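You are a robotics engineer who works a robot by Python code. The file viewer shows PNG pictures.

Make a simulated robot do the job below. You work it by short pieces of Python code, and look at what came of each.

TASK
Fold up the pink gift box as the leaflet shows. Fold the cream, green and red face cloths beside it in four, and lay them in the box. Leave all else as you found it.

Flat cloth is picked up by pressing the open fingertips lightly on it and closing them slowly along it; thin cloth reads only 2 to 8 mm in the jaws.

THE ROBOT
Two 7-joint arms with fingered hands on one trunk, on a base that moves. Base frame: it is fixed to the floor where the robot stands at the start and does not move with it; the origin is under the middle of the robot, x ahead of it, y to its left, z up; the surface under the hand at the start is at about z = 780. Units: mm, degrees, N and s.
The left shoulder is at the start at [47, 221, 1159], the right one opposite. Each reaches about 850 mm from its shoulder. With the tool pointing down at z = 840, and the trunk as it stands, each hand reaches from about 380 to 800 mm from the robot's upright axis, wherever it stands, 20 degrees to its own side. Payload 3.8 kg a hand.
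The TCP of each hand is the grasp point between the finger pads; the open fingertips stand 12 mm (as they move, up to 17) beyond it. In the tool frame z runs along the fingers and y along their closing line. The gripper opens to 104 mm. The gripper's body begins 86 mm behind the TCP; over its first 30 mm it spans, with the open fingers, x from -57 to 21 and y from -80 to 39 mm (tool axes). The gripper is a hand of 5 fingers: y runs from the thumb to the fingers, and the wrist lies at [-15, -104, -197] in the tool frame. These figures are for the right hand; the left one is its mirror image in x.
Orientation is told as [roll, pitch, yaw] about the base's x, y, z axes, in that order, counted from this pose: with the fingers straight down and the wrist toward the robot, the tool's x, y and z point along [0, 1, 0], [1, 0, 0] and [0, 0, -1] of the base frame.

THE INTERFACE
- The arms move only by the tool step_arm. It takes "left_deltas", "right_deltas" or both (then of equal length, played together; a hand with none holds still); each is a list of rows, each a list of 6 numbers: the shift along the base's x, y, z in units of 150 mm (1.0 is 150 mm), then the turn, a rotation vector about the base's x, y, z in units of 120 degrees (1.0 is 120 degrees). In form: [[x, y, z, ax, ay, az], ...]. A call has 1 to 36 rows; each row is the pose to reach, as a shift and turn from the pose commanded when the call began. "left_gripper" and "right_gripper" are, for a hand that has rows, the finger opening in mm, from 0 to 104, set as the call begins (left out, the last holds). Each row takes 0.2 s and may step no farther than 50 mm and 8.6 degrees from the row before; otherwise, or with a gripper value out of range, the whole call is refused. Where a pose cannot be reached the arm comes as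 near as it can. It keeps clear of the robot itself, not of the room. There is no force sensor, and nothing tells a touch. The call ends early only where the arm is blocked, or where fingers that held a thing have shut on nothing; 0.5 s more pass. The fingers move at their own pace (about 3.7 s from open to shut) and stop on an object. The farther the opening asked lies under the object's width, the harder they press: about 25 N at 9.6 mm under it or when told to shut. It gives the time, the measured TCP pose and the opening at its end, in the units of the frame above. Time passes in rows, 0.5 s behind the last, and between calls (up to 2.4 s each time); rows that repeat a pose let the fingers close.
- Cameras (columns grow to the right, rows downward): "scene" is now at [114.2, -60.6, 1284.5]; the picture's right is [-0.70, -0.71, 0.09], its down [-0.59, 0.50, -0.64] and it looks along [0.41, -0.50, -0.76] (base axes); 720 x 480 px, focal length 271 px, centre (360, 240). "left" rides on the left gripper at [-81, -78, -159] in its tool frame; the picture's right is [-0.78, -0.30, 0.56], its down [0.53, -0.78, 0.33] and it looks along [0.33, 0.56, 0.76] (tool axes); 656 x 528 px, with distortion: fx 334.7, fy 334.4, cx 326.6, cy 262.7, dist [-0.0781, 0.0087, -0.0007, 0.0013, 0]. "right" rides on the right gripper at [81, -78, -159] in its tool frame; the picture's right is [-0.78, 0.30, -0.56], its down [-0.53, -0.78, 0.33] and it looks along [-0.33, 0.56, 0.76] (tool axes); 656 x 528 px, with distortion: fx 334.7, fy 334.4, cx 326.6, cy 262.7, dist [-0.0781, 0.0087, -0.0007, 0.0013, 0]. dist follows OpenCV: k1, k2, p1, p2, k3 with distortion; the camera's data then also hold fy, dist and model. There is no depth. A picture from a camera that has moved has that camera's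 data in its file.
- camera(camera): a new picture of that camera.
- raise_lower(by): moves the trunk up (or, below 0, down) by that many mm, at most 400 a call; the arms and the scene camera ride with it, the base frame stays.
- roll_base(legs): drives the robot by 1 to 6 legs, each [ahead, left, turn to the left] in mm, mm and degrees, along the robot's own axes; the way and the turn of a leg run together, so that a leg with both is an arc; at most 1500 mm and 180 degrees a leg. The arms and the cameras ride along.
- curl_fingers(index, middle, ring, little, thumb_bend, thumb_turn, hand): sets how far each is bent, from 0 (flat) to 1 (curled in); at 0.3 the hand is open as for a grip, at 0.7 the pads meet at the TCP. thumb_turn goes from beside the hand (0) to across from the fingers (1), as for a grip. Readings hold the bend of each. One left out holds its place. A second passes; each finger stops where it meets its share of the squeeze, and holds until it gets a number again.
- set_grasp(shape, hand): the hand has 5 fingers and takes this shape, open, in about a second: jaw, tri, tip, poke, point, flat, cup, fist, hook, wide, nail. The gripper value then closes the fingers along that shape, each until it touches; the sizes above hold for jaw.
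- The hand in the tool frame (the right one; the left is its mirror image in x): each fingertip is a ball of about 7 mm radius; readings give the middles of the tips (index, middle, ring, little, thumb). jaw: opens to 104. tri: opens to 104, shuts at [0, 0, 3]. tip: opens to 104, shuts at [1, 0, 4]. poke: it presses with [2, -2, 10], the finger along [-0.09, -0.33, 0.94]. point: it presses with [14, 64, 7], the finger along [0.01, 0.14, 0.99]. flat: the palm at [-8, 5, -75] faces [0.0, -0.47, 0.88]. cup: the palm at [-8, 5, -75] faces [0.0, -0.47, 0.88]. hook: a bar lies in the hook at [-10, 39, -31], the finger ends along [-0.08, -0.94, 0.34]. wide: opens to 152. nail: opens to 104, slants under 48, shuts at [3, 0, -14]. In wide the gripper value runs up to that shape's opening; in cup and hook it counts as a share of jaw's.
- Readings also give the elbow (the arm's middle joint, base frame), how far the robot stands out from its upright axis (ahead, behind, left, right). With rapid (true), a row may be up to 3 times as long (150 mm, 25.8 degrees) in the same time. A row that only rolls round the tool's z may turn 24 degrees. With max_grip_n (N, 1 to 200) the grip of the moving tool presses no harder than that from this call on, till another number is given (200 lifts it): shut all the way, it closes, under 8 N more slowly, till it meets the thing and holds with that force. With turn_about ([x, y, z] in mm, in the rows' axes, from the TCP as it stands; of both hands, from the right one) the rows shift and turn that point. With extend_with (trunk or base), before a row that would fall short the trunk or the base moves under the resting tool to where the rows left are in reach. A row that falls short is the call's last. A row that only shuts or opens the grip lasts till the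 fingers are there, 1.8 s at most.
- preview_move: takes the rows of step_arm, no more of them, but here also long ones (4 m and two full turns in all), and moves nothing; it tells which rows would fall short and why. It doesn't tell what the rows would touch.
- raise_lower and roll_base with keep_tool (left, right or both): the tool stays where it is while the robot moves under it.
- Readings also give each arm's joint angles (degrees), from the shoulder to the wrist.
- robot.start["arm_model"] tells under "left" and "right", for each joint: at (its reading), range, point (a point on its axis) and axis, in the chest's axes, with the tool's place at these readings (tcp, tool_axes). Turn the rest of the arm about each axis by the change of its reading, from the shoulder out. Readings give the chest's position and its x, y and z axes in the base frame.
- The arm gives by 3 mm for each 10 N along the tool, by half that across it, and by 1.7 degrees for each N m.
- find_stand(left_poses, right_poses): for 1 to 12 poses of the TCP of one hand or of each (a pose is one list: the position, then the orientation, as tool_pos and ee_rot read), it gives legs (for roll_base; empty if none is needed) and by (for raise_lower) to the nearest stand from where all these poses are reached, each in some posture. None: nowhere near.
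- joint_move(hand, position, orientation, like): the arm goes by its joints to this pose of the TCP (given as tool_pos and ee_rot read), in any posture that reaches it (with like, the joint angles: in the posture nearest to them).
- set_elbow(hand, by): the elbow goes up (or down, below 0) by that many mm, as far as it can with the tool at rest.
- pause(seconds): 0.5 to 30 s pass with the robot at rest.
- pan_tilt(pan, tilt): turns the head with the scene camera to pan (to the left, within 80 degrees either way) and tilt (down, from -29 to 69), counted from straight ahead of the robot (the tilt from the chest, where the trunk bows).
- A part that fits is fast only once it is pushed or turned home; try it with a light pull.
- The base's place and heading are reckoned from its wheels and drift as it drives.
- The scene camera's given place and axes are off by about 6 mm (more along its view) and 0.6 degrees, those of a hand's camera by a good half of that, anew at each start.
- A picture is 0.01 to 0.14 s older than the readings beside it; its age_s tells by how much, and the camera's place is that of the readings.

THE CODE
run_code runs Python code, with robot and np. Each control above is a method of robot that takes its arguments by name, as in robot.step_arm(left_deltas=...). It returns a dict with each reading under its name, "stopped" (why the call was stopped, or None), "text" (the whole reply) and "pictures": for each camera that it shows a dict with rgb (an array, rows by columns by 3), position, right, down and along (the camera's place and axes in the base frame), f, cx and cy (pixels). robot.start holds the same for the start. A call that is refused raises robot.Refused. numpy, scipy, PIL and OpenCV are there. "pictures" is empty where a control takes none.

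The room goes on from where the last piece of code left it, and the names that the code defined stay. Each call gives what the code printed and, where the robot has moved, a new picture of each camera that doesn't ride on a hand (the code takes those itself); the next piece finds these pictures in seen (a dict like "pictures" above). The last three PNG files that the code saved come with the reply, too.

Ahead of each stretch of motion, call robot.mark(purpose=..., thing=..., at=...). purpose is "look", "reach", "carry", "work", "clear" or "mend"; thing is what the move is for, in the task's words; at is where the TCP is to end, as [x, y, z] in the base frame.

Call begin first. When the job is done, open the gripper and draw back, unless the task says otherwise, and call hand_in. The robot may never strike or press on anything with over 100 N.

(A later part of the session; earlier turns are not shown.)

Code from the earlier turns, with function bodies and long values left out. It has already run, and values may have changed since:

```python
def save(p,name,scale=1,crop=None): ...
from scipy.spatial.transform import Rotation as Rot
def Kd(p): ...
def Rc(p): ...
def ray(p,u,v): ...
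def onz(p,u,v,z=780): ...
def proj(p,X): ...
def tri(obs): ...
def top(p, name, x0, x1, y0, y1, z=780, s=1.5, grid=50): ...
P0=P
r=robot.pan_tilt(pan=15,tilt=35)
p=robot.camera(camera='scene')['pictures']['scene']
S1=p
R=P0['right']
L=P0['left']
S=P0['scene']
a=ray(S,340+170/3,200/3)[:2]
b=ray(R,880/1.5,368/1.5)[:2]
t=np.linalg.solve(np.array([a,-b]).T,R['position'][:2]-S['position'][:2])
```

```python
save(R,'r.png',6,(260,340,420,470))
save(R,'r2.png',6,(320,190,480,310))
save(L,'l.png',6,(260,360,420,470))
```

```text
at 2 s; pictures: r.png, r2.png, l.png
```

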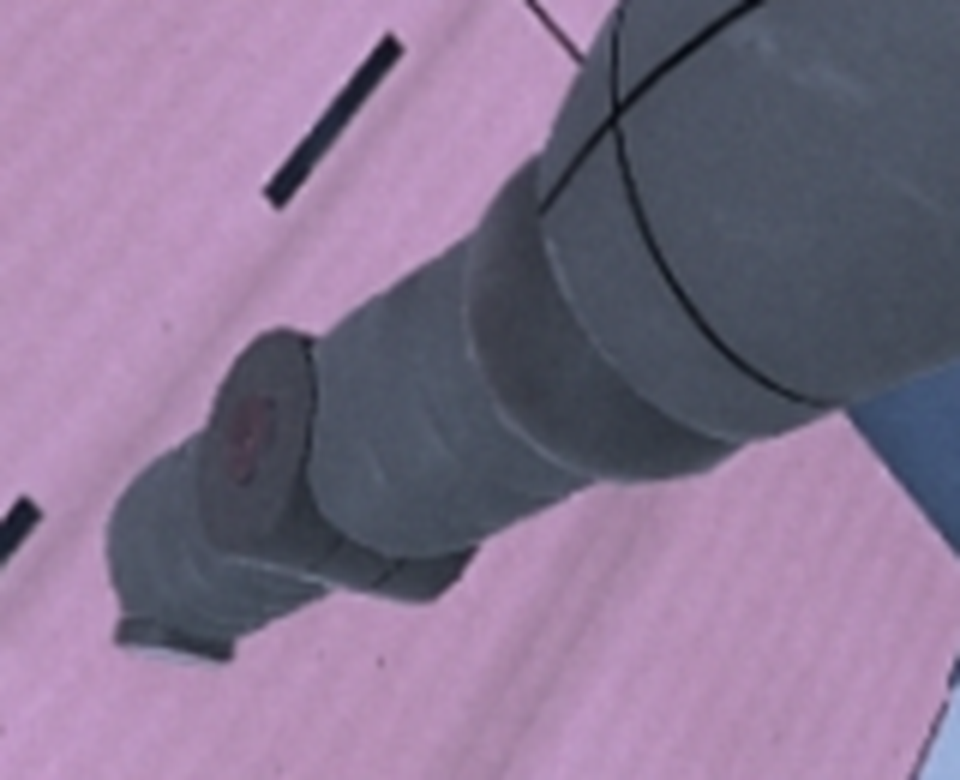

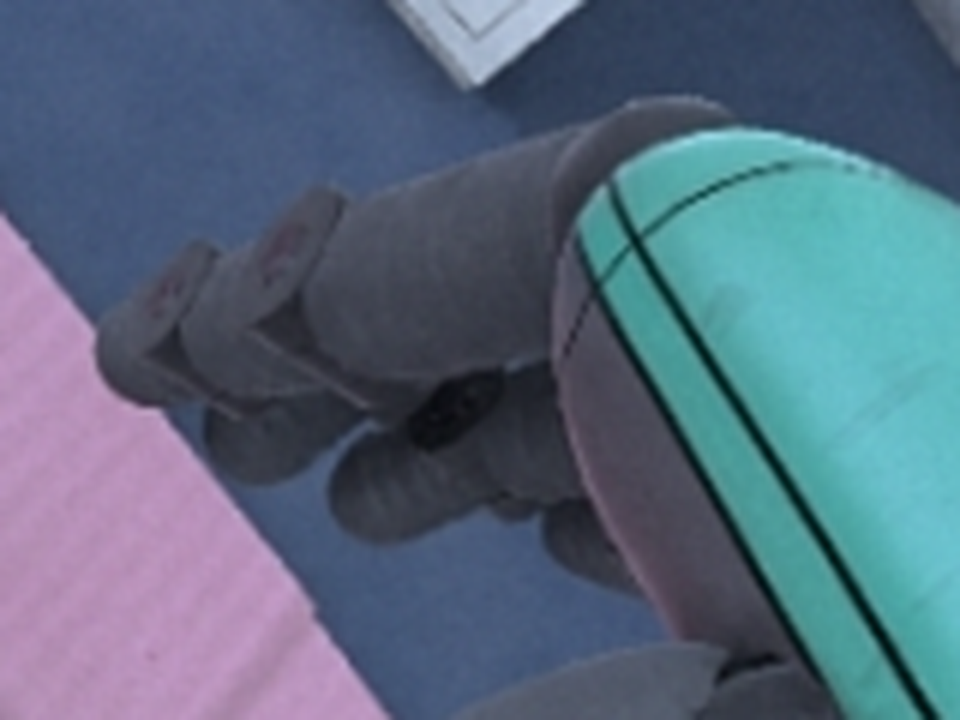

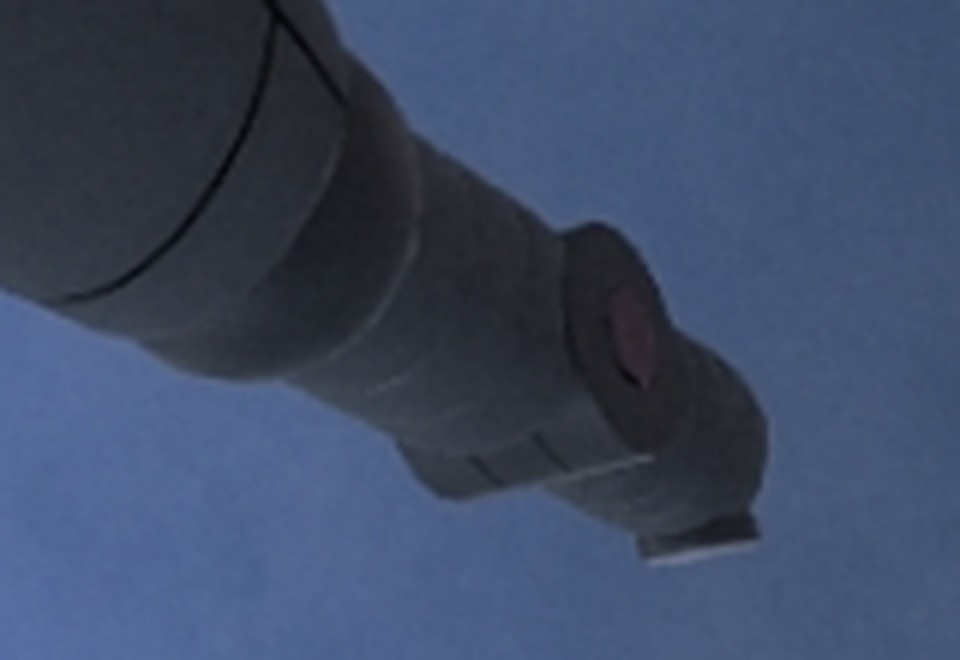

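```python
R0=np.array([[0,1,0],[1,0,0],[0,0,-1.]]).T
def rpy2R(rpy): return Rot.from_euler('xyz',rpy,degrees=True).as_matrix()@R0
def R2rpy(Rm): return Rot.from_matrix(Rm@R0.T).as_euler('xyz',degrees=True)
st=robot.start
def intool(p,h,state):
    Rm=rpy2R(state[h+'_ee_rot']);t=np.array(state[h+'_tool_pos'])
    q=dict(p);q['position']=Rm.T@(np.array(p['position'])-t)
    for k in('right','down','along'):q[k]=Rm.T@np.array(p[k])
    return q
Rt=intool(R,'right',st);print(Rt['position'])
def onx(p,u,v,x=0):
    r=ray(p,u,v);o=np.array(p['position']);return o+r*(x-o[0])/r[0]
f=lambda a,b:(260+a/6-0.42,340+b/6-0.42)
print('tip centre px',(proj(Rt,st['right_fingertips'][4])[0]-[260,340]+0.42)*6)
for nm,uv,x in [('nail edge mid',(178,628),0),('nail back mid',(174,655),0),('c1',(117,640),5),('c2',(233,660),-5),('joint',(250,440),10),('ballc',(178,520),0)]:
    print(nm,onx(Rt,*f(*uv),x))
Lt=intool(L,'left',st)
f=lambda a,b:(260+a/6-0.42,360+b/6-0.42)
print('tip centre px',(proj(Lt,st['left_fingertips'][4])[0]-[260,360]+0.42)*6)
for nm,uv,x in [('nail edge mid',(695,525),0),('nail back mid',(703,555),0),('c1',(760,540),-5),('c2',(648,565),5),('joint',(632,332),-10)]:
    print(nm,onx(Lt,*f(*uv),x))
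f=lambda a,b:(320+a/6-0.42,190+b/6-0.42)
print('index px',(proj(Rt,st['right_fingertips'][0])[0]-[320,190]+0.42)*6)
print(onx(Rt,*f(170,300),14),onx(Rt,*f(285,255),15))
```

```text
[  81.5  -77.4 -158.1]
tip centre px [160.1 536.6]
nail edge mid [  0.  -64.2  -6.4]
nail back mid [  0.  -66.1  -7.2]
c1 [  5.  -66.6  -7.2]
c2 [ -5.  -64.8  -7.2]
joint [ 10.  -53.  -26.2]
ballc [  0.  -56.2  -0.5]
tip centre px [651.9 418.4]
nail edge mid [  0.  -67.1   2.8]
nail back mid [  0.  -69.3   2.4]
c1 [ -5.  -69.9   2.6]
c2 [  5.  -68.5   2.4]
joint [-10.  -54.9 -16.2]
index px [121.  332.4]
[ 14.   44.7 -21.4] [ 15.   38.6 -41.8]
at 2 s; pictures: none, as the robot has not moved
```

```python
from scipy.optimize import least_squares
from scipy.spatial.transform import Slerp
from scipy.interpolate import PchipInterpolator
TH=-17.8
RW=Rot.from_euler('z',TH,degrees=True).as_matrix()   # W -> base
def W2B(p): return RW@np.array(p,float)
def B2W(p): return RW.T@np.array(p,float)
def camW(p):
    q=dict(p)
    for k in('position','right','down','along'):q[k]=B2W(p[k])
    return q
def shot(c): return camW(robot.camera(camera=c)['pictures'][c])
AM=robot.start['arm_model']
def fk(h,q):
    m=AM[h];Rm=np.eye(3);t=np.zeros(3);pts=[]
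    for i in range(7):
        a=np.array(m['axis'][i]);a/=np.linalg.norm(a);p=np.array(m['point'][i])
        pts.append(Rm@p+t)
        Ri=Rot.from_rotvec(a*np.radians(q[i]-m['at'][i])).as_matrix()
        t=Rm@(p-Ri@p)+t;Rm=Rm@Ri
    return Rm@np.array(m['tcp'])+t,Rm@np.array(m['tool_axes']).T,pts
def ik(h,p,Rm,chest,q0):
    cp,cR=chest
    pl=cR.T@(np.array(p)-cp);Rl=cR.T@Rm
    lo,hi=np.array(AM[h]['range']).T
    def res(q):
        a,b,_=fk(h,q)
        return np.r_[a-pl,Rot.from_matrix(b@Rl.T).as_rotvec()*300,(q-q0)*0.01]
    s=least_squares(res,np.clip(q0,lo+3.1,hi-3.1),bounds=(lo+3,hi-3),max_nfev=60)
    return s.x,np.linalg.norm(s.fun[:6]),cp+cR@fk(h,s.x)[2][3]
ST=r
CMD={}
def meas(h,s=None):
    s=s or ST
    return B2W(s[h+'_tool_pos']),RW.T@rpy2R(s[h+'_ee_rot'])
def sync(hs=('left','right')):
    for h in hs: CMD[h]=meas(h)
sync()
def ori(yaw=0,pitch=0,roll=0):
    # pitch<0: fingers point ahead (wrist lower); in W
    return rpy2R([roll,pitch,yaw])
def interp(start,wps,vmax=36,wmax=7.0):
    # wps: (pos,R[,step]) ; piecewise-linear rows
    rows=[];p0,Ra=start
    for w in wps:
        p1=np.array(w[0],float);Rb=w[1] if w[1] is not None else Ra
        v=w[2] if len(w)>2 else vmax
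        rv=Rot.from_matrix(Rb@Ra.T).as_rotvec()
        n=max(1,int(np.ceil(np.linalg.norm(p1-p0)/v-1e-6)),int(np.ceil(np.degrees(np.linalg.norm(rv))/wmax-1e-6)))
        for i in range(1,n+1):
            rows.append((p0+(p1-p0)*i/n,Rot.from_rotvec(rv*i/n).as_matrix()@Ra))
        p0,Ra=p1,Rb
    return rows
def deltas(h,rows):
    p0,Ra=CMD[h]
    return [list(map(float,np.r_[W2B(p-p0)/150,W2B(Rot.from_matrix(Rb@Ra.T).as_rotvec())/np.radians(120)])) for p,Rb in rows]
def report(hs=('left','right')):
    for h in hs:
        p,Rm=meas(h)
        print(h,'W',p,'rpy',R2rpy(Rm),'err',p-CMD[h][0],'rot',np.degrees(Rot.from_matrix(Rm@CMD[h][1].T).as_rotvec()),'w',ST[h+'_gripper_width'],'q',ST[h+'_joint angles'],'elb',B2W(ST[h+'_elbow']))
    print('t',ST['time_s'],'stopped',ST['stopped'])
def tips(h):
    p,Rm=meas(h);return p+np.array(ST[h+'_fingertips'])@Rm.T
def stretch(rows,n,start):
    if len(rows)==n: return rows
    allr=[start]+rows;ts=np.linspace(0,1,len(allr));tt=np.linspace(0,1,n+1)[1:]
    Pp=np.array([a[0] for a in allr]);sl=Slerp(ts,Rot.from_matrix([a[1] for a in allr]))
    return [(np.array([np.interp(t,ts,Pp[:,k]) for k in range(3)]),sl(t).as_matrix()) for t in tt]
def run(left=None,right=None,lg=None,rg=None,pad='stretch',quiet=False,**kw):
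    global ST
    rows={h:v for h,v in(('left',left),('right',right)) if v}
    n=max(len(v) for v in rows.values())
    for h in rows:
        rows[h]=stretch(rows[h],n,CMD[h]) if pad=='stretch' else rows[h]+[rows[h][-1]]*(n-len(rows[h]))
    nch=int(np.ceil(n/36));sz=int(np.ceil(n/nch))
    for i in range(0,n,sz):
        a=dict(kw)
        for h in rows: a[h+'_deltas']=deltas(h,rows[h][i:i+sz])
        if i==0:
            if lg is not None:a['left_gripper']=lg
            if rg is not None:a['right_gripper']=rg
        ST=robot.step_arm(**a)
        for h in rows: CMD[h]=rows[h][min(i+sz,n)-1]
        if ST['stopped']:
            print('STOPPED',ST['stopped']);report(rows.keys());sync(rows.keys());return False
    if not quiet: report(rows.keys())
    return True
def go(left=None,right=None,**kw):
    return run(left=interp(CMD['left'],left) if left else None,right=interp(CMD['right'],right) if right else None,**kw)
def prev(left=None,right=None):
    a={}
    rows={h:interp(CMD[h],v,vmax=80,wmax=20) for h,v in(('left',left),('right',right)) if v}
    n=max(len(v) for v in rows.values())
    for h in rows:a[h+'_deltas']=deltas(h,stretch(rows[h],n,CMD[h]))
    print(robot.preview_move(**a)['text'])
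def mark(purpose,thing,at): robot.mark(purpose=purpose,thing=thing,at=[float(x) for x in W2B(at)])
report()
top(camW(S),'a.png',300,1100,-750,350,s=1.2)
top(camW(S1),'b.png',300,1100,-350,750,s=1.2)
# reach study
cR=np.array(robot.start['chest axes']).T
for back in(60,):
  for dz in (0,100):
    ch=(np.array([7.-back,0,1164+dz]),cR)
    for nm,h,p,Rm in [('hold','left',(490,80,792),ori(-45)),('far','right',(650,-20,775),ori(0,15)),('far2','right',(540,-20,850),ori(0,15)),('near','right',(380,-20,815),ori(0,-45)),('near2','right',(480,-20,870),ori(0,-30)),('Lend','left',(490,260,820),ori(-90,-45)),('Lend2','left',(490,140,820),ori(-90,0)),('Rend','right',(490,-260,820),ori(90,-45)),('Rend2','right',(490,-140,820),ori(90,0))]:
        q,e,el=ik(h,p,Rm,ch,np.array(AM['right']['at'])*np.array([1,1,1,1,1,1,1]) if h=='right' else np.array(AM['left']['at']))
        print(dz,nm,q,round(e,1),el)
```

```text
left W [ 493.7   59.3 1004.3] rpy [-0.3 -0.2 17.7] err [0. 0. 0.] rot [0. 0. 0.] w 103.7 q [90.9, 9.6, -77.2, 98.1, 47.7, -97.9, 80.4] elb [ 248.3  332.7 1133.1]
right W [ 505.8 -347.9  899.2] rpy [ 0.2  0.1 17.8] err [0. 0. 0.] rot [0. 0. 0.] w 103.7 q [3.8, 137.0, -46.3, 119.6, 53.7, 7.9, 67.3] elb [ 208.5 -391.  1357. ]
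t 1.7 stopped None
0 hold [ 70.4  41.8 -82.2  91.6  65.  -43.5   7.5] 0.0 [ 199.8  393.8 1055.1]
0 far [-63.  144.   47.3  93.9  75.6 -32.6  69.8] 201.4 [ 227.6 -375.  1224.2]
0 far2 [-63.  144.   55.2 100.8  76.7 -45.6  72.3] 109.9 [ 227.9 -372.9 1227.7]
0 near [  3.2  22.1 -53.6 115.9 -67.8 -58.5  78.7] 0.0 [ -16.4 -308.6  879.2]
0 near2 [ 38.3  25.2 -59.8 112.3 -20.4 -74.2  66.9] 0.0 [ 140.7 -322.3  931.1]
0 Lend [ 69.6  29.2 -90.6  11.   -6.9 103.   59.9] 12.5 [ 224.8  337.9 1033.8]
0 Lend2 [ 65.2  37.2 -62.   71.5  97.8 -72.1 -67.5] 0.0 [ 204.3  376.9 1038.9]
0 Rend [ 65.1  27.6 -45.4  11.  -49.1 104.8  63.3] 12.6 [ 224.6 -337.7 1033.7]
0 Rend2 [-63.  144.   37.3  84.1 -16.1  39.6  87.6] 34.7 [ 226.7 -378.1 1220.2]
100 hold [ 66.   35.2 -90.3  78.   64.7 -30.4   4.4] 0.0 [ 204.7  365.5 1126.2]
100 far [-63.  144.   39.4  96.6  66.4 -25.7  79.8] 253.1 [ 226.9 -377.4 1320.9]
100 far2 [-63.  144.   44.5 103.4  67.6 -35.   81.4] 154.0 [ 227.4 -375.8 1323. ]
100 near [ -11.9    3.6  -34.7   96.2 -100.6  -35.4   98.7] 0.1 [ -86.9 -222.7  975.1]
100 near2 [ 25.2  19.5 -54.8  99.1 -34.8 -59.4  70.8] 0.0 [  89.8 -295.6  994.9]
100 Lend [  63.1   27.5 -103.    10.9    5.3   96.2   50.6] 51.8 [ 207.7  330.7 1100.5]
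100 Lend2 [ 61.1  30.8 -67.4  57.3 100.4 -64.3 -79.6] 0.0 [ 206.8  347.3 1111.9]
100 Rend [ 56.3  24.9 -30.6  10.9 -63.5  99.   55.8] 51.9 [ 207.6 -330.5 1100.5]
100 Rend2 [-63.  144.   27.8  91.   -3.2  27.4  71.9] 93.0 [ 225.3 -381.4 1316.8]
at 2 s; pictures: a.png, b.png
```

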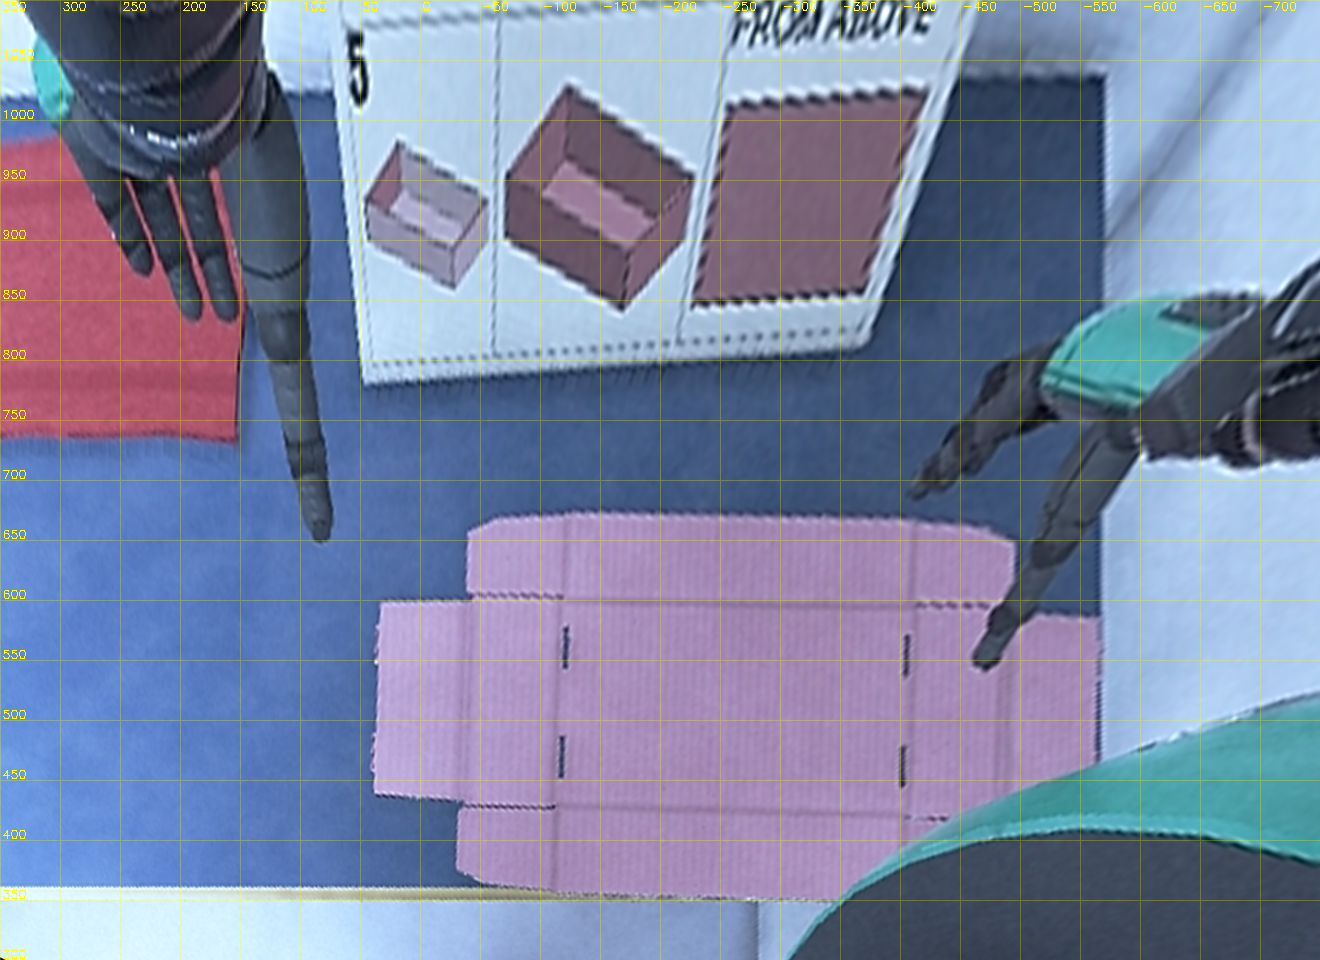

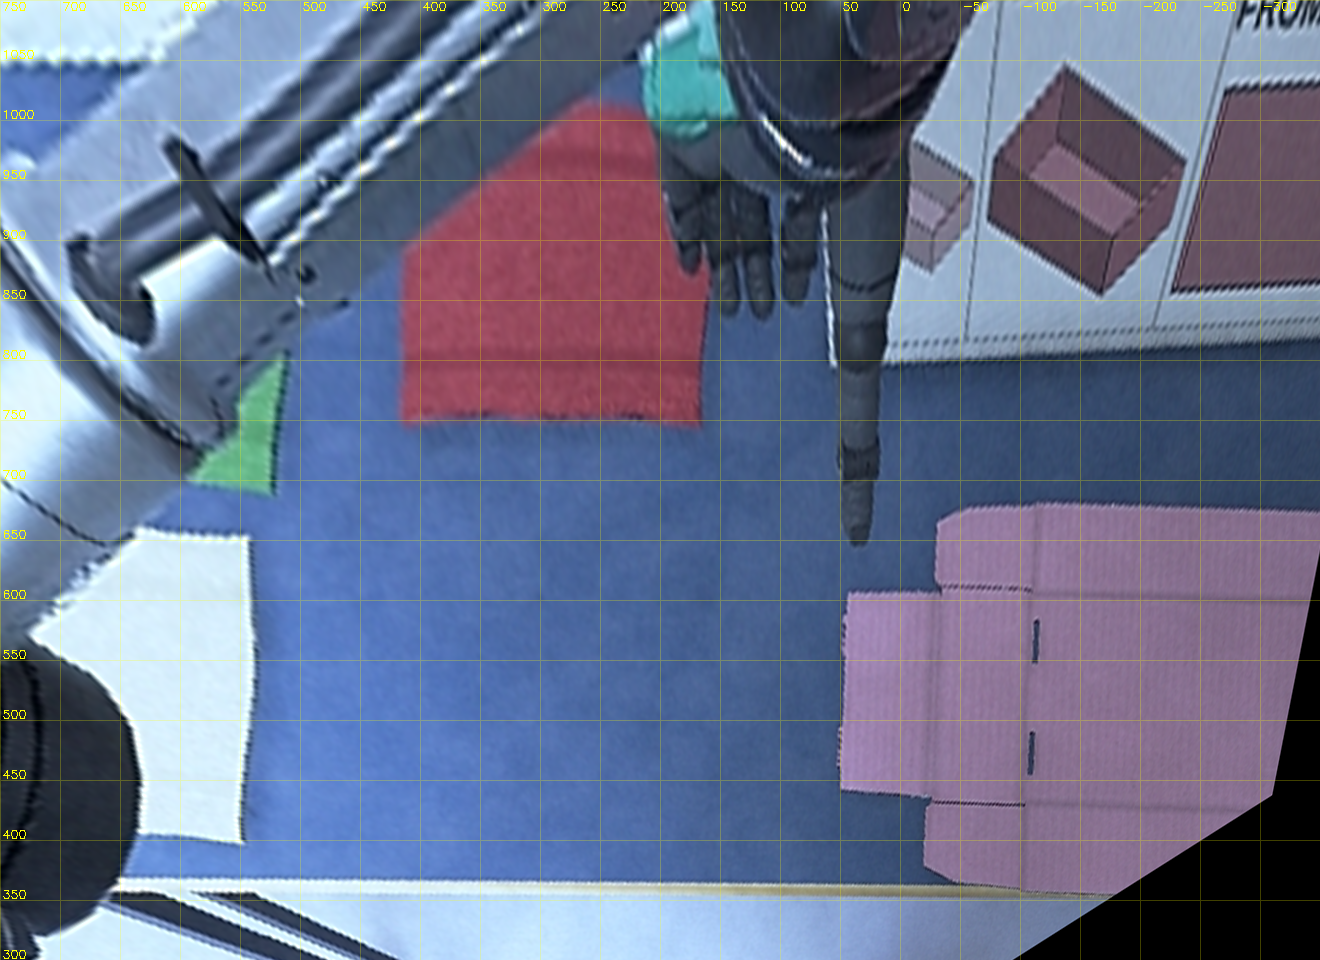

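```python
robot.mark(purpose='reach',thing='pink gift box',at=[436,-239,1004])
ST=robot.roll_base(legs=[[0,0,TH]]);print(ST['stopped'],ST['robot x, y, heading'])
ST=robot.pan_tilt(pan=0,tilt=44)
sync();report()
s=shot('scene');l=shot('left');rr=shot('right')
save(s,'s.png',2);save(l,'l.png',1.5);save(rr,'r.png',1.5)
```

```text
None [3.8, 1.1, -18.3]
left W [ 487.2  -98.4 1004.5] rpy [-0.3 -0.2 -0.6] err [0. 0. 0.] rot [0. 0. 0.] w 103.7 q [90.9, 9.6, -77.2, 98.1, 47.7, -97.9, 80.4] elb [ 340.5  238.6 1133.1]
right W [ 371.1 -489.2  899.3] rpy [ 0.2  0.1 -0.5] err [0. 0. 0.] rot [0. 0. 0.] w 103.7 q [3.8, 137.0, -46.3, 119.6, 53.7, 7.9, 67.3] elb [  76.1 -436.5 1357. ]
t 4.4 stopped None
at 4 s; pictures: scene, s.png, l.png, r.png
```

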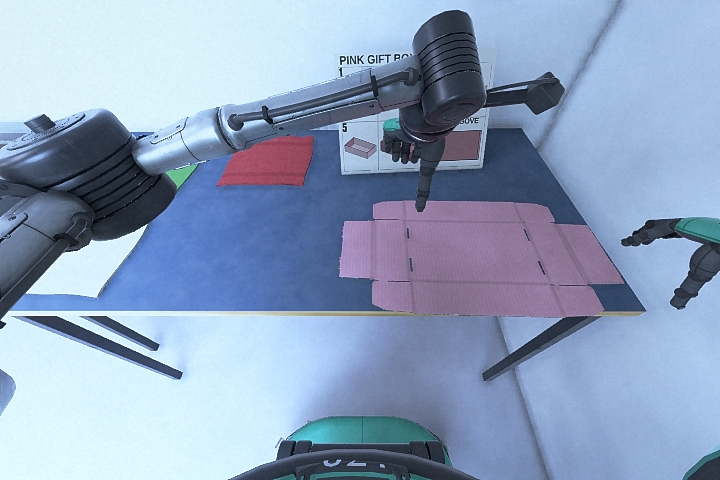

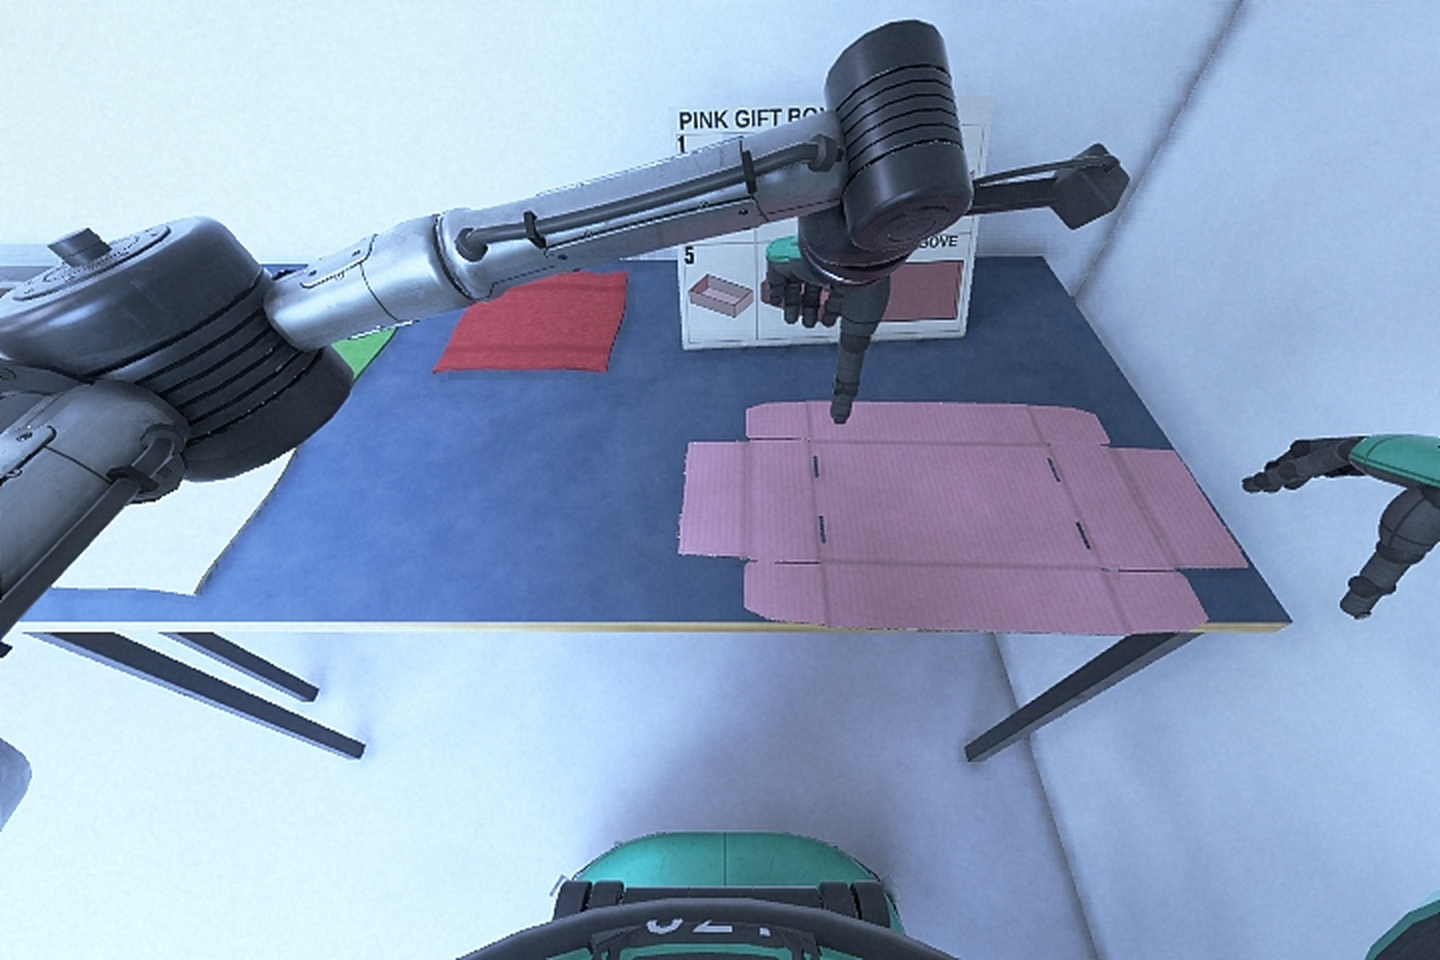

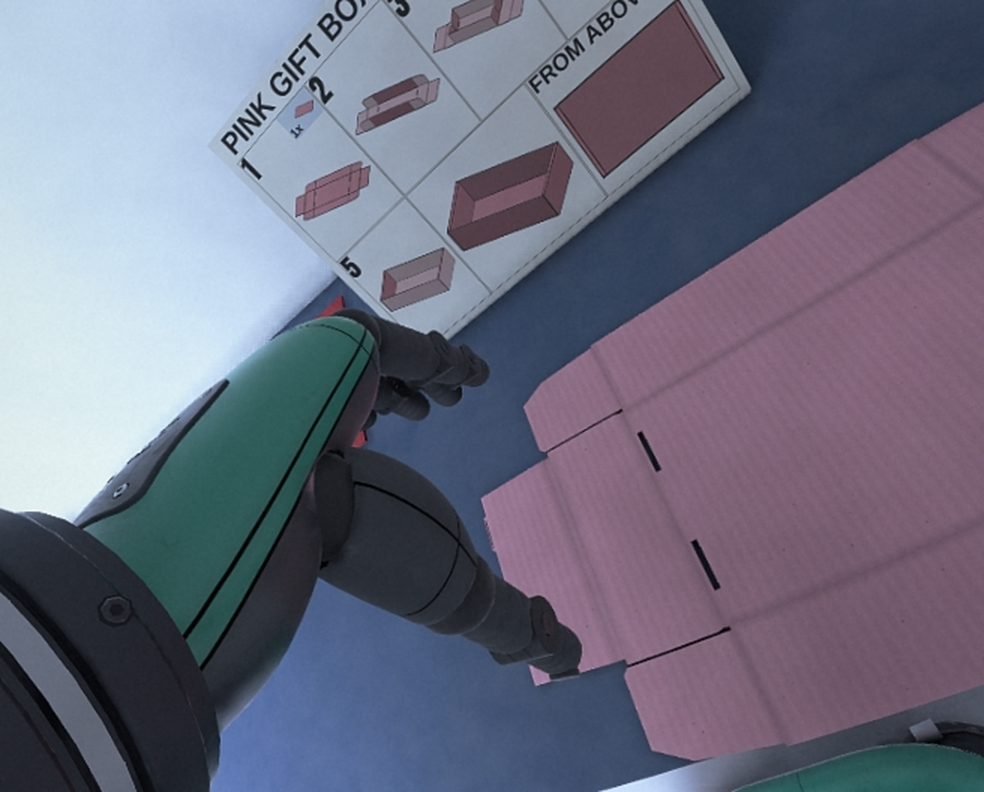

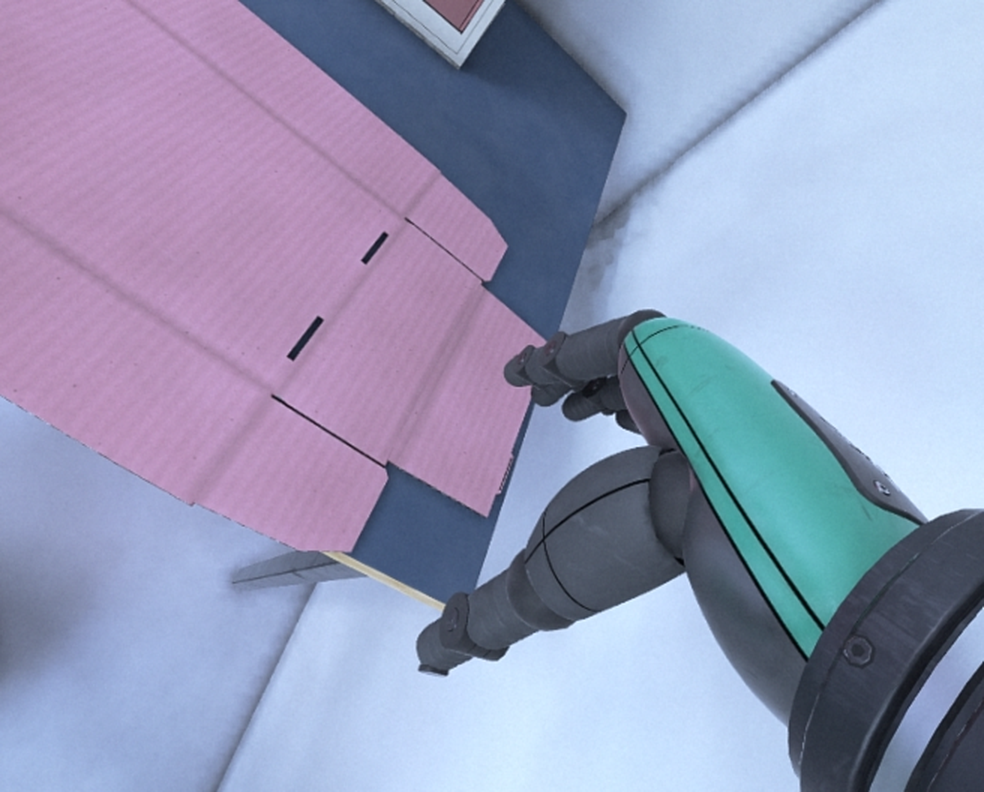

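```python
Lw,Rw0,Sw=camW(L),camW(R),camW(S)
A=1/1.5
def px(u,v,k=1.5): return ((u+.5)/k-.5,(v+.5)/k-.5)
feats={'FL':[(l,*px(621,411)),(Lw,*px(890,346)),(Rw0,*px(228,156))],
'NL':[(l,*px(729,629)),(s,*px(819,561,2))],
'FR':[(rr,*px(406,219)),(Rw0,*px(513,500))],
'NR':[(rr,*px(272,396)),(Rw0,*px(325,742))],
'FLtop':[(l,*px(595,343)),(Lw,*px(861,259)),(Rw0,*px(314,133))],
'FRtop':[(l,*px(919,139)),(rr,*px(441,171)),(Rw0,*px(559,437))],
'NLtop':[(l,*px(787,745)),(s,*px(827,626,2))],
'innerFL':[(l,*px(482,497)),(Lw,*px(668,407))],
'innerNL':[(l,*px(536,685)),(Lw,*px(702,629))],
'slotL1':[(l,*px(641,433)),(Lw,*px(912,377)),(Rw0,*px(198,174))]}
for k,v in feats.items():
    X,e=tri(v);print(k,X,np.array(e),[onz(p,u,w,782)[:2] for p,u,w in v])
top(l,'a.png',320,720,-450,100,z=782,s=2.5)
top(rr,'b.png',320,720,-620,-70,z=782,s=2.5)
save(l,'l.png',4,(130,0,420,220))
```

```text
FL [ 598.8 -119.2  782.4] [1.9 1.2 1.5] [array([ 597.7, -120.7]), array([ 598.8, -118.1]), array([ 600.9, -117.9])]
NL [ 423.1 -110.2  787.4] [4.8 4.8] [array([ 420.6, -113.2]), array([ 429.4, -107.6])]
FR [ 596.7 -413.7  770.2] [0.6 0.6] [array([ 585. , -413.8]), array([ 588.4, -408.3])]
NR [ 414.  -405.3  771.7] [0.1 0.1] [array([ 409.6, -405.3]), array([ 413.8, -401.3])]
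FLtop [ 668.8 -126.2  783.8] [4.6 2.6 2.2] [array([ 669.2, -130.5]), array([ 670.4, -124. ]), array([ 671.1, -122.5])]
FRtop [ 653.6 -413.7  785.6] [3.8 2.2 5.5] [array([ 655.7, -420.2]), array([ 656.5, -415.6]), array([ 658.3, -409.8])]
NLtop [ 353.1 -108.9  786.1] [3.8 3.8] [array([ 350.4, -111.5]), array([ 357.1, -106.6])]
innerFL [604.7  37.7 766.5] [0.4 0.4] [array([597.4,  29.2]), array([598. ,  34.7])]
innerNL [436.3  43.7 770.8] [0.6 0.6] [array([436. ,  37.2]), array([435.9,  41.4])]
slotL1 [ 573.5 -123.9  782.2] [2.6 1.4 1.7] [array([ 571.8, -125.9]), array([ 573.8, -122.5]), array([ 575.4, -122.4])]
at 4 s; pictures: a.png, b.png, l.png
```

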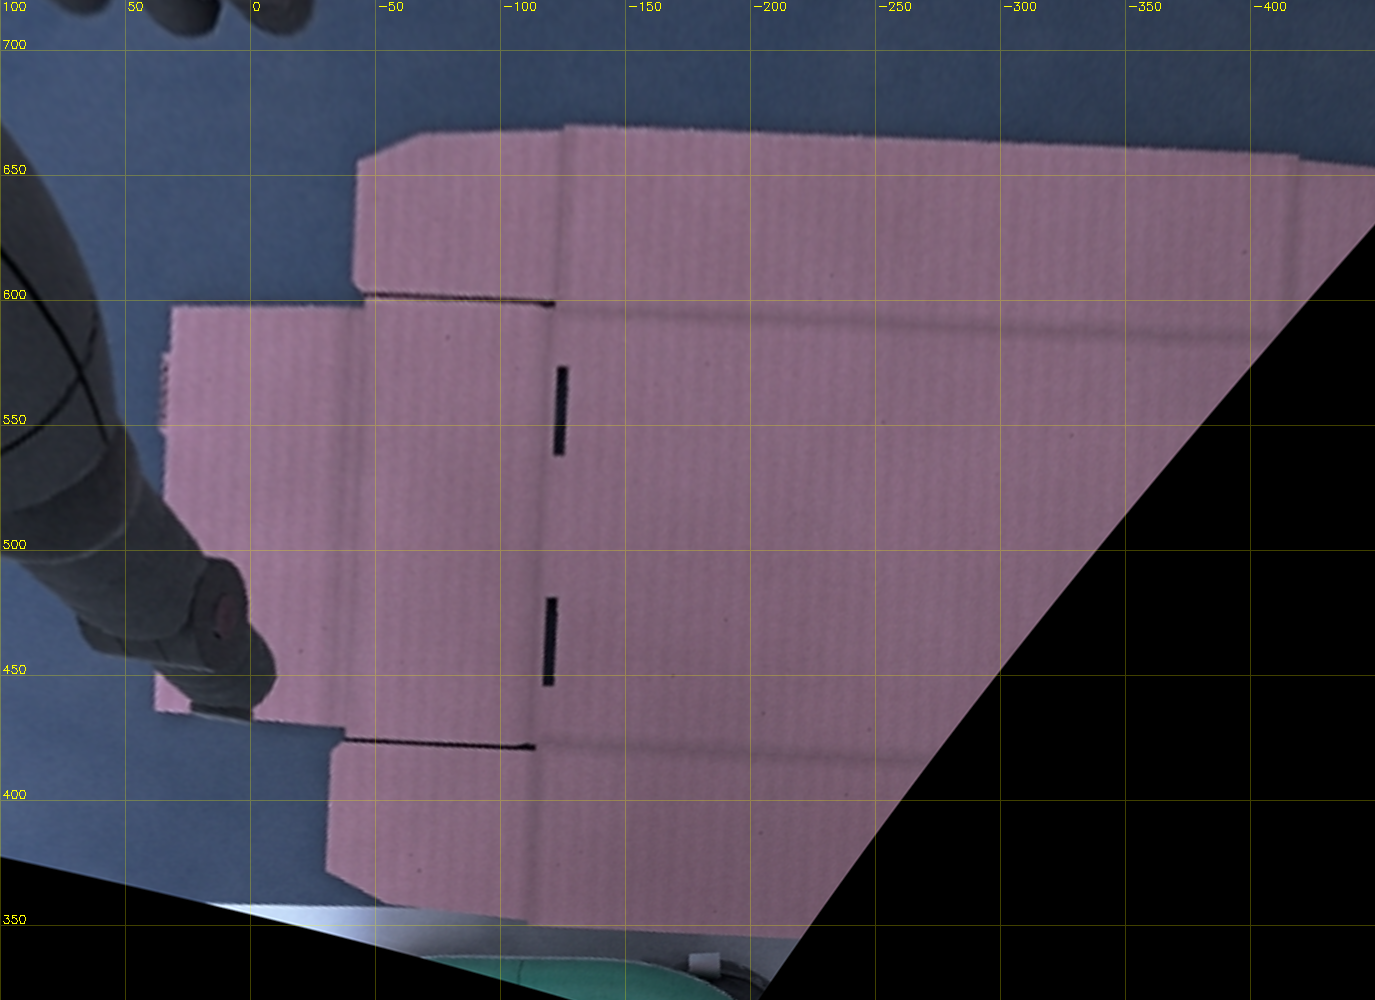

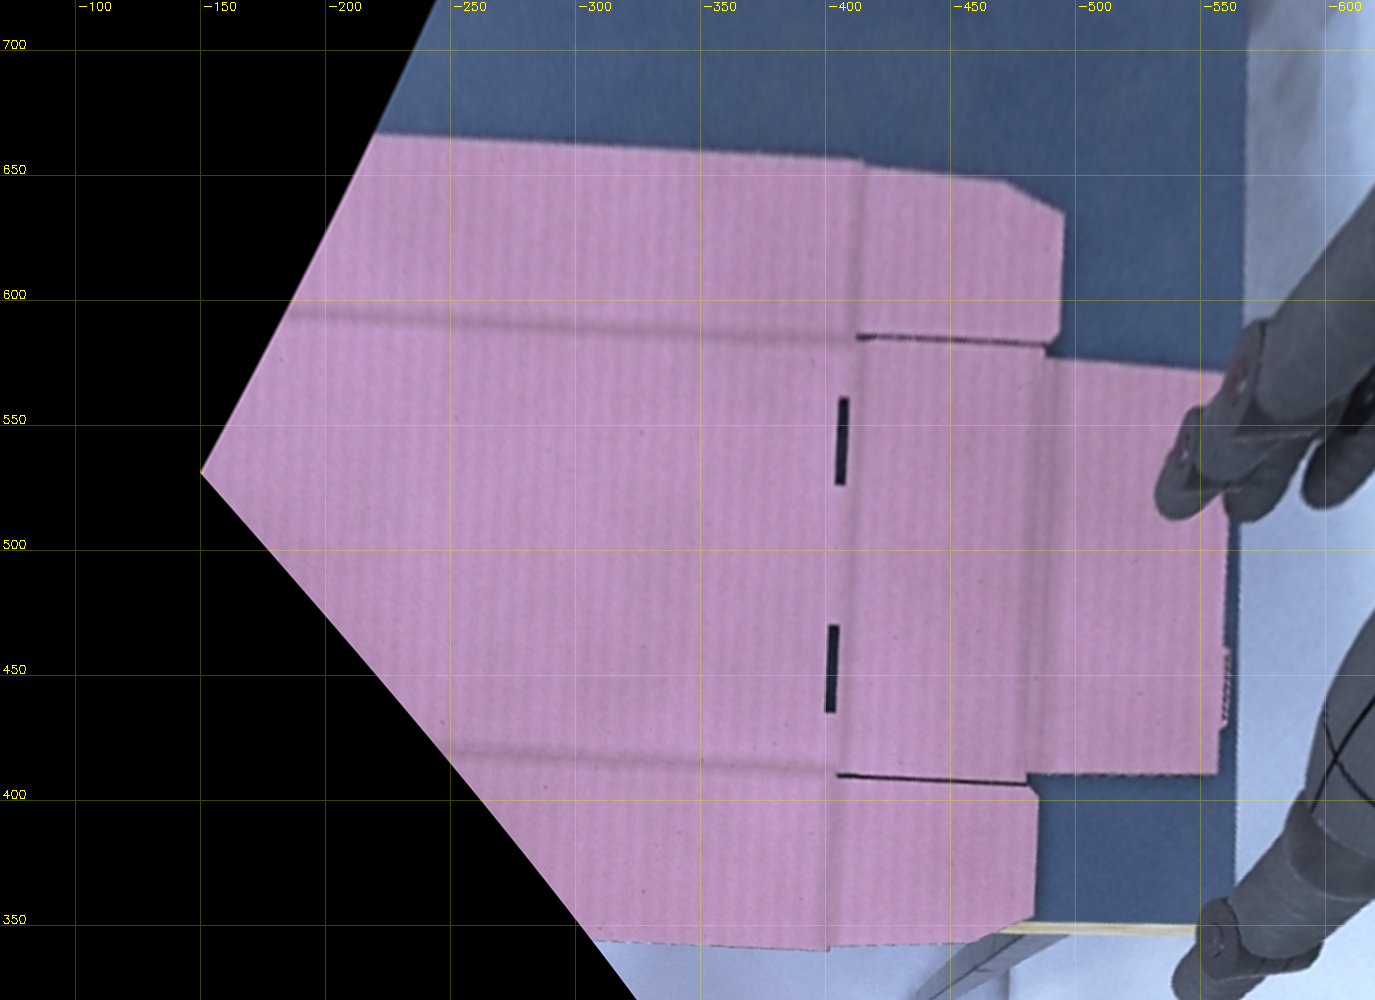

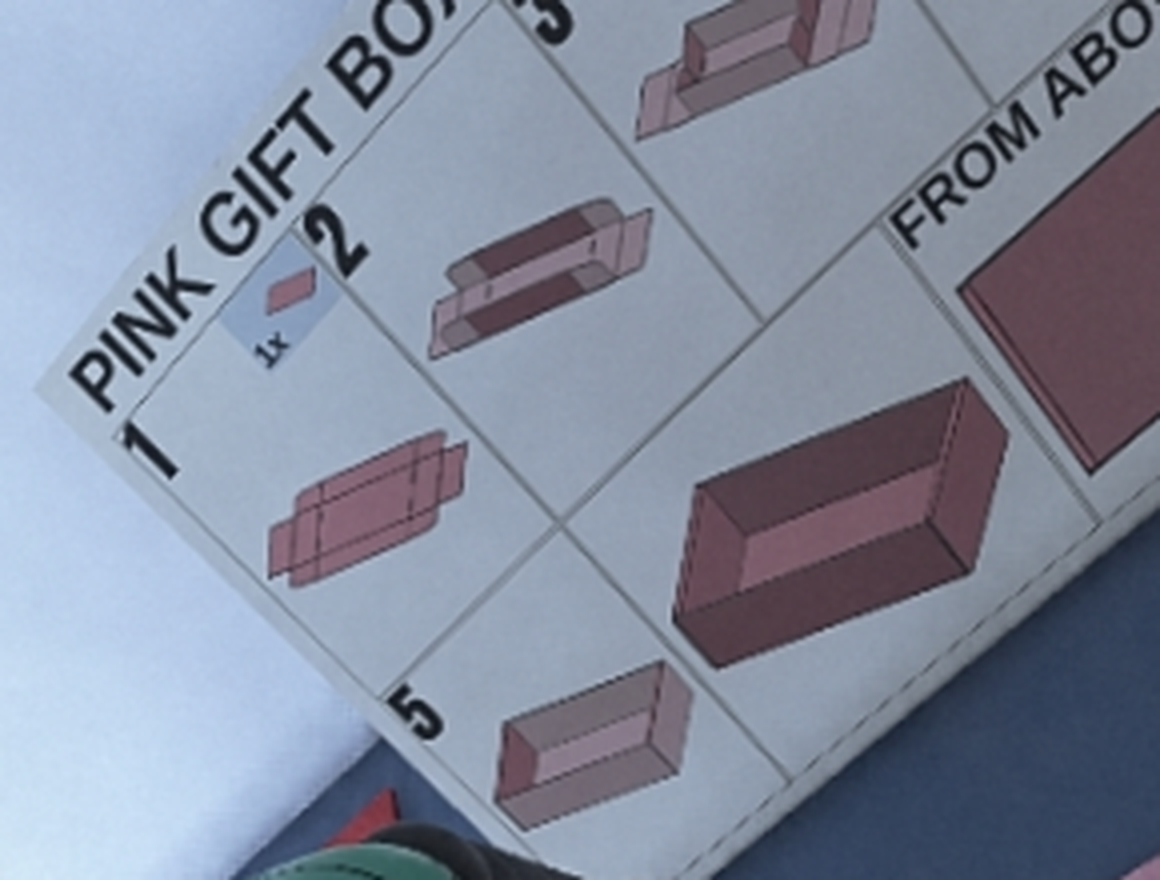

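```python
mark('reach','pink gift box',(490,-175,800))
go(left=[((490,-165,880),ori(-80)),((490,-175,812),ori(-92.6),25)],lg=60)
print(tips('left'));print(ST['left_bend'],ST['chest position'])
l=shot('left');save(l,'l.png',1.5)
```

```text
left W [ 489.3 -175.6  812.4] rpy [ -0.2  -0.3 -92.8] err [-0.7 -0.6  0.4] rot [-0.3  0.2 -0.2] w 59.7 q [72.7, 0.9, -79.0, 60.5, 87.8, -56.9, -42.2] elb [ 316.7  194.1 1041.8]
t 7.9 stopped None
[[ 481.4 -212.5  808.9]
 [ 498.  -213.7  808.2]
 [ 514.1 -215.5  812.2]
 [ 529.9 -213.9  823.6]
 [ 491.  -137.9  808.4]]
[0.47, 0.47, 0.47, 0.48, 0.47, 1.0] [7.0, -2.8, 1163.8]
at 8 s; pictures: scene, l.png
```

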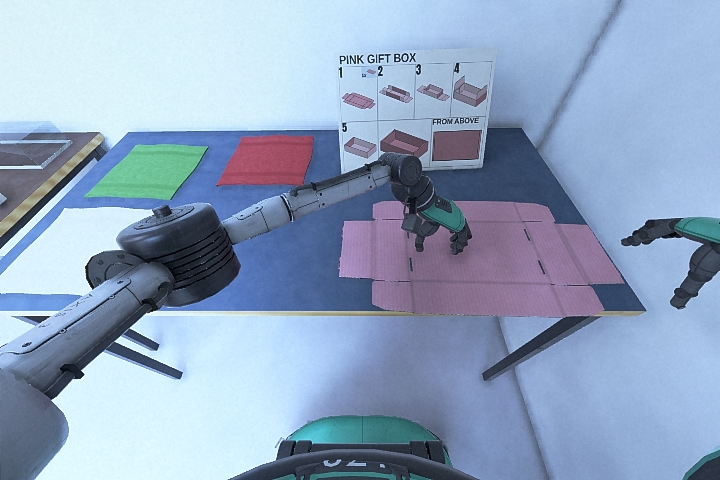

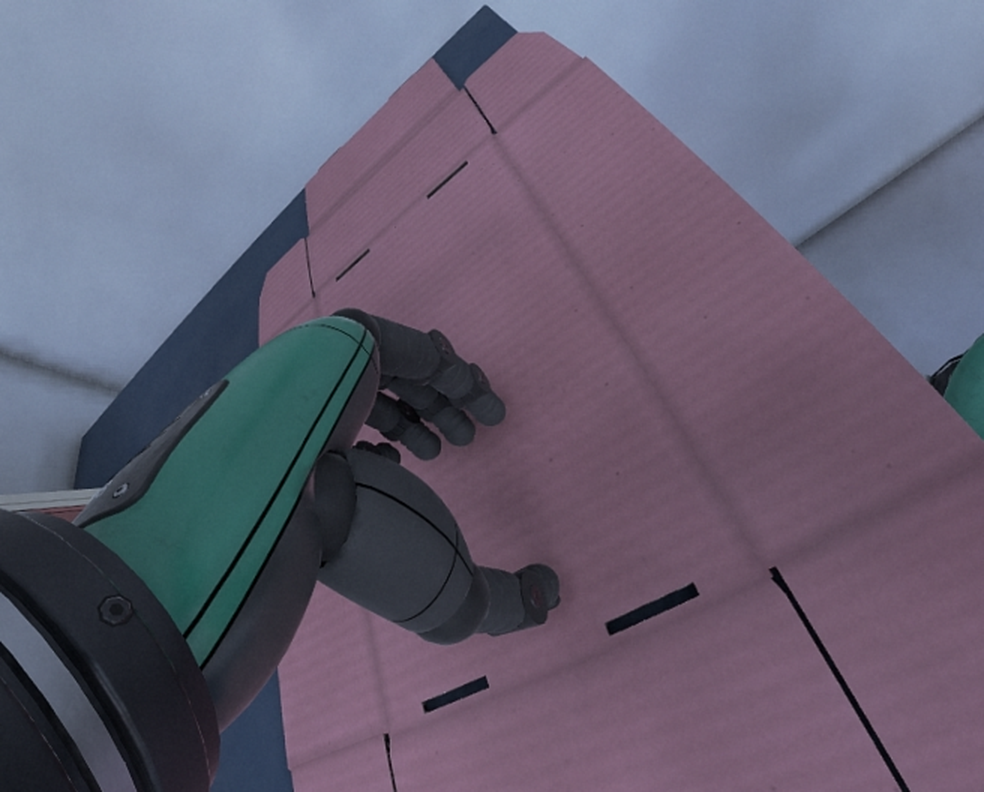

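```python
S2=camW(seen['scene'])
for uv in [(773,569),(387,735),(494,132),(314,296)]: print(onz(l,*px(*uv),782))
go(left=[((490,-175,794),None,9)])
print(tips('left')[:,2],ST['left_bend'])
```

```text
[ 423.1 -110.2  782. ]
[ 599.9 -117.6  782. ]
[ 410.3 -407.1  782. ]
[ 588.8 -414.   782. ]
left W [ 490.1 -175.4  797.4] rpy [ -0.1  -0.5 -92.7] err [ 0.1 -0.4  3.4] rot [-0.5  0.1 -0.1] w 59.4 q [71.2, 0.1, -79.0, 58.3, 87.5, -55.8, -44.2] elb [ 312.9  189.7 1036.1]
t 8.8 stopped None
[794.  793.9 797.4 808.8 794. ] [0.47, 0.48, 0.47, 0.48, 0.47, 1.0]
at 9 s; pictures: scene
```

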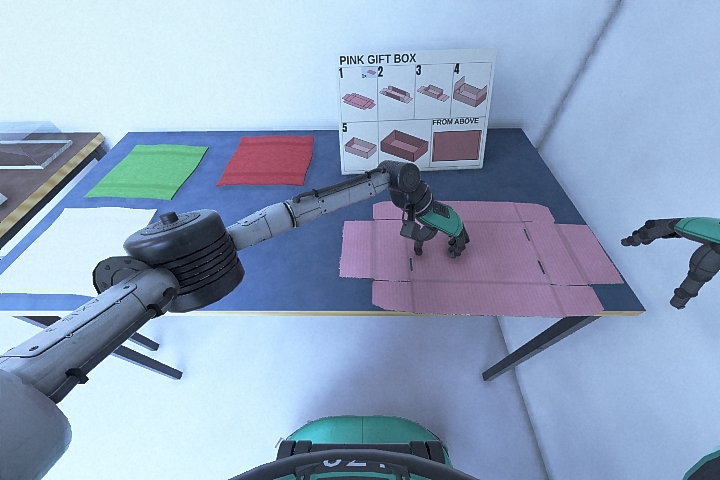

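```python
mark('carry','pink gift box',(478,87,795))
go(left=[((489,-160,794.5),ori(-92.4),10),((479,72,794.5),ori(-90.1),26),((478,87,794.5),ori(-90),10)])
print(tips('left')[:,2],ST['left_bend'])
l=shot('left');save(l,'l.png',1.5)
top(l,'a.png',300,720,-320,320,z=783,s=2)
```

```text
left W [478.8  85.1 797.2] rpy [  0.1  -0.4 -90.2] err [ 0.8 -1.9  2.7] rot [-0.4 -0.1 -0.2] w 60.1 q [65.3, 44.5, -74.4, 91.4, 97.5, -58.2, -55.1] elb [ 247.3  403.9 1045.2]
t 11.9 stopped None
[793.7 793.7 797.2 808.2 793.8] [0.47, 0.47, 0.47, 0.47, 0.47, 1.0]
at 12 s; pictures: scene, l.png, a.png
```

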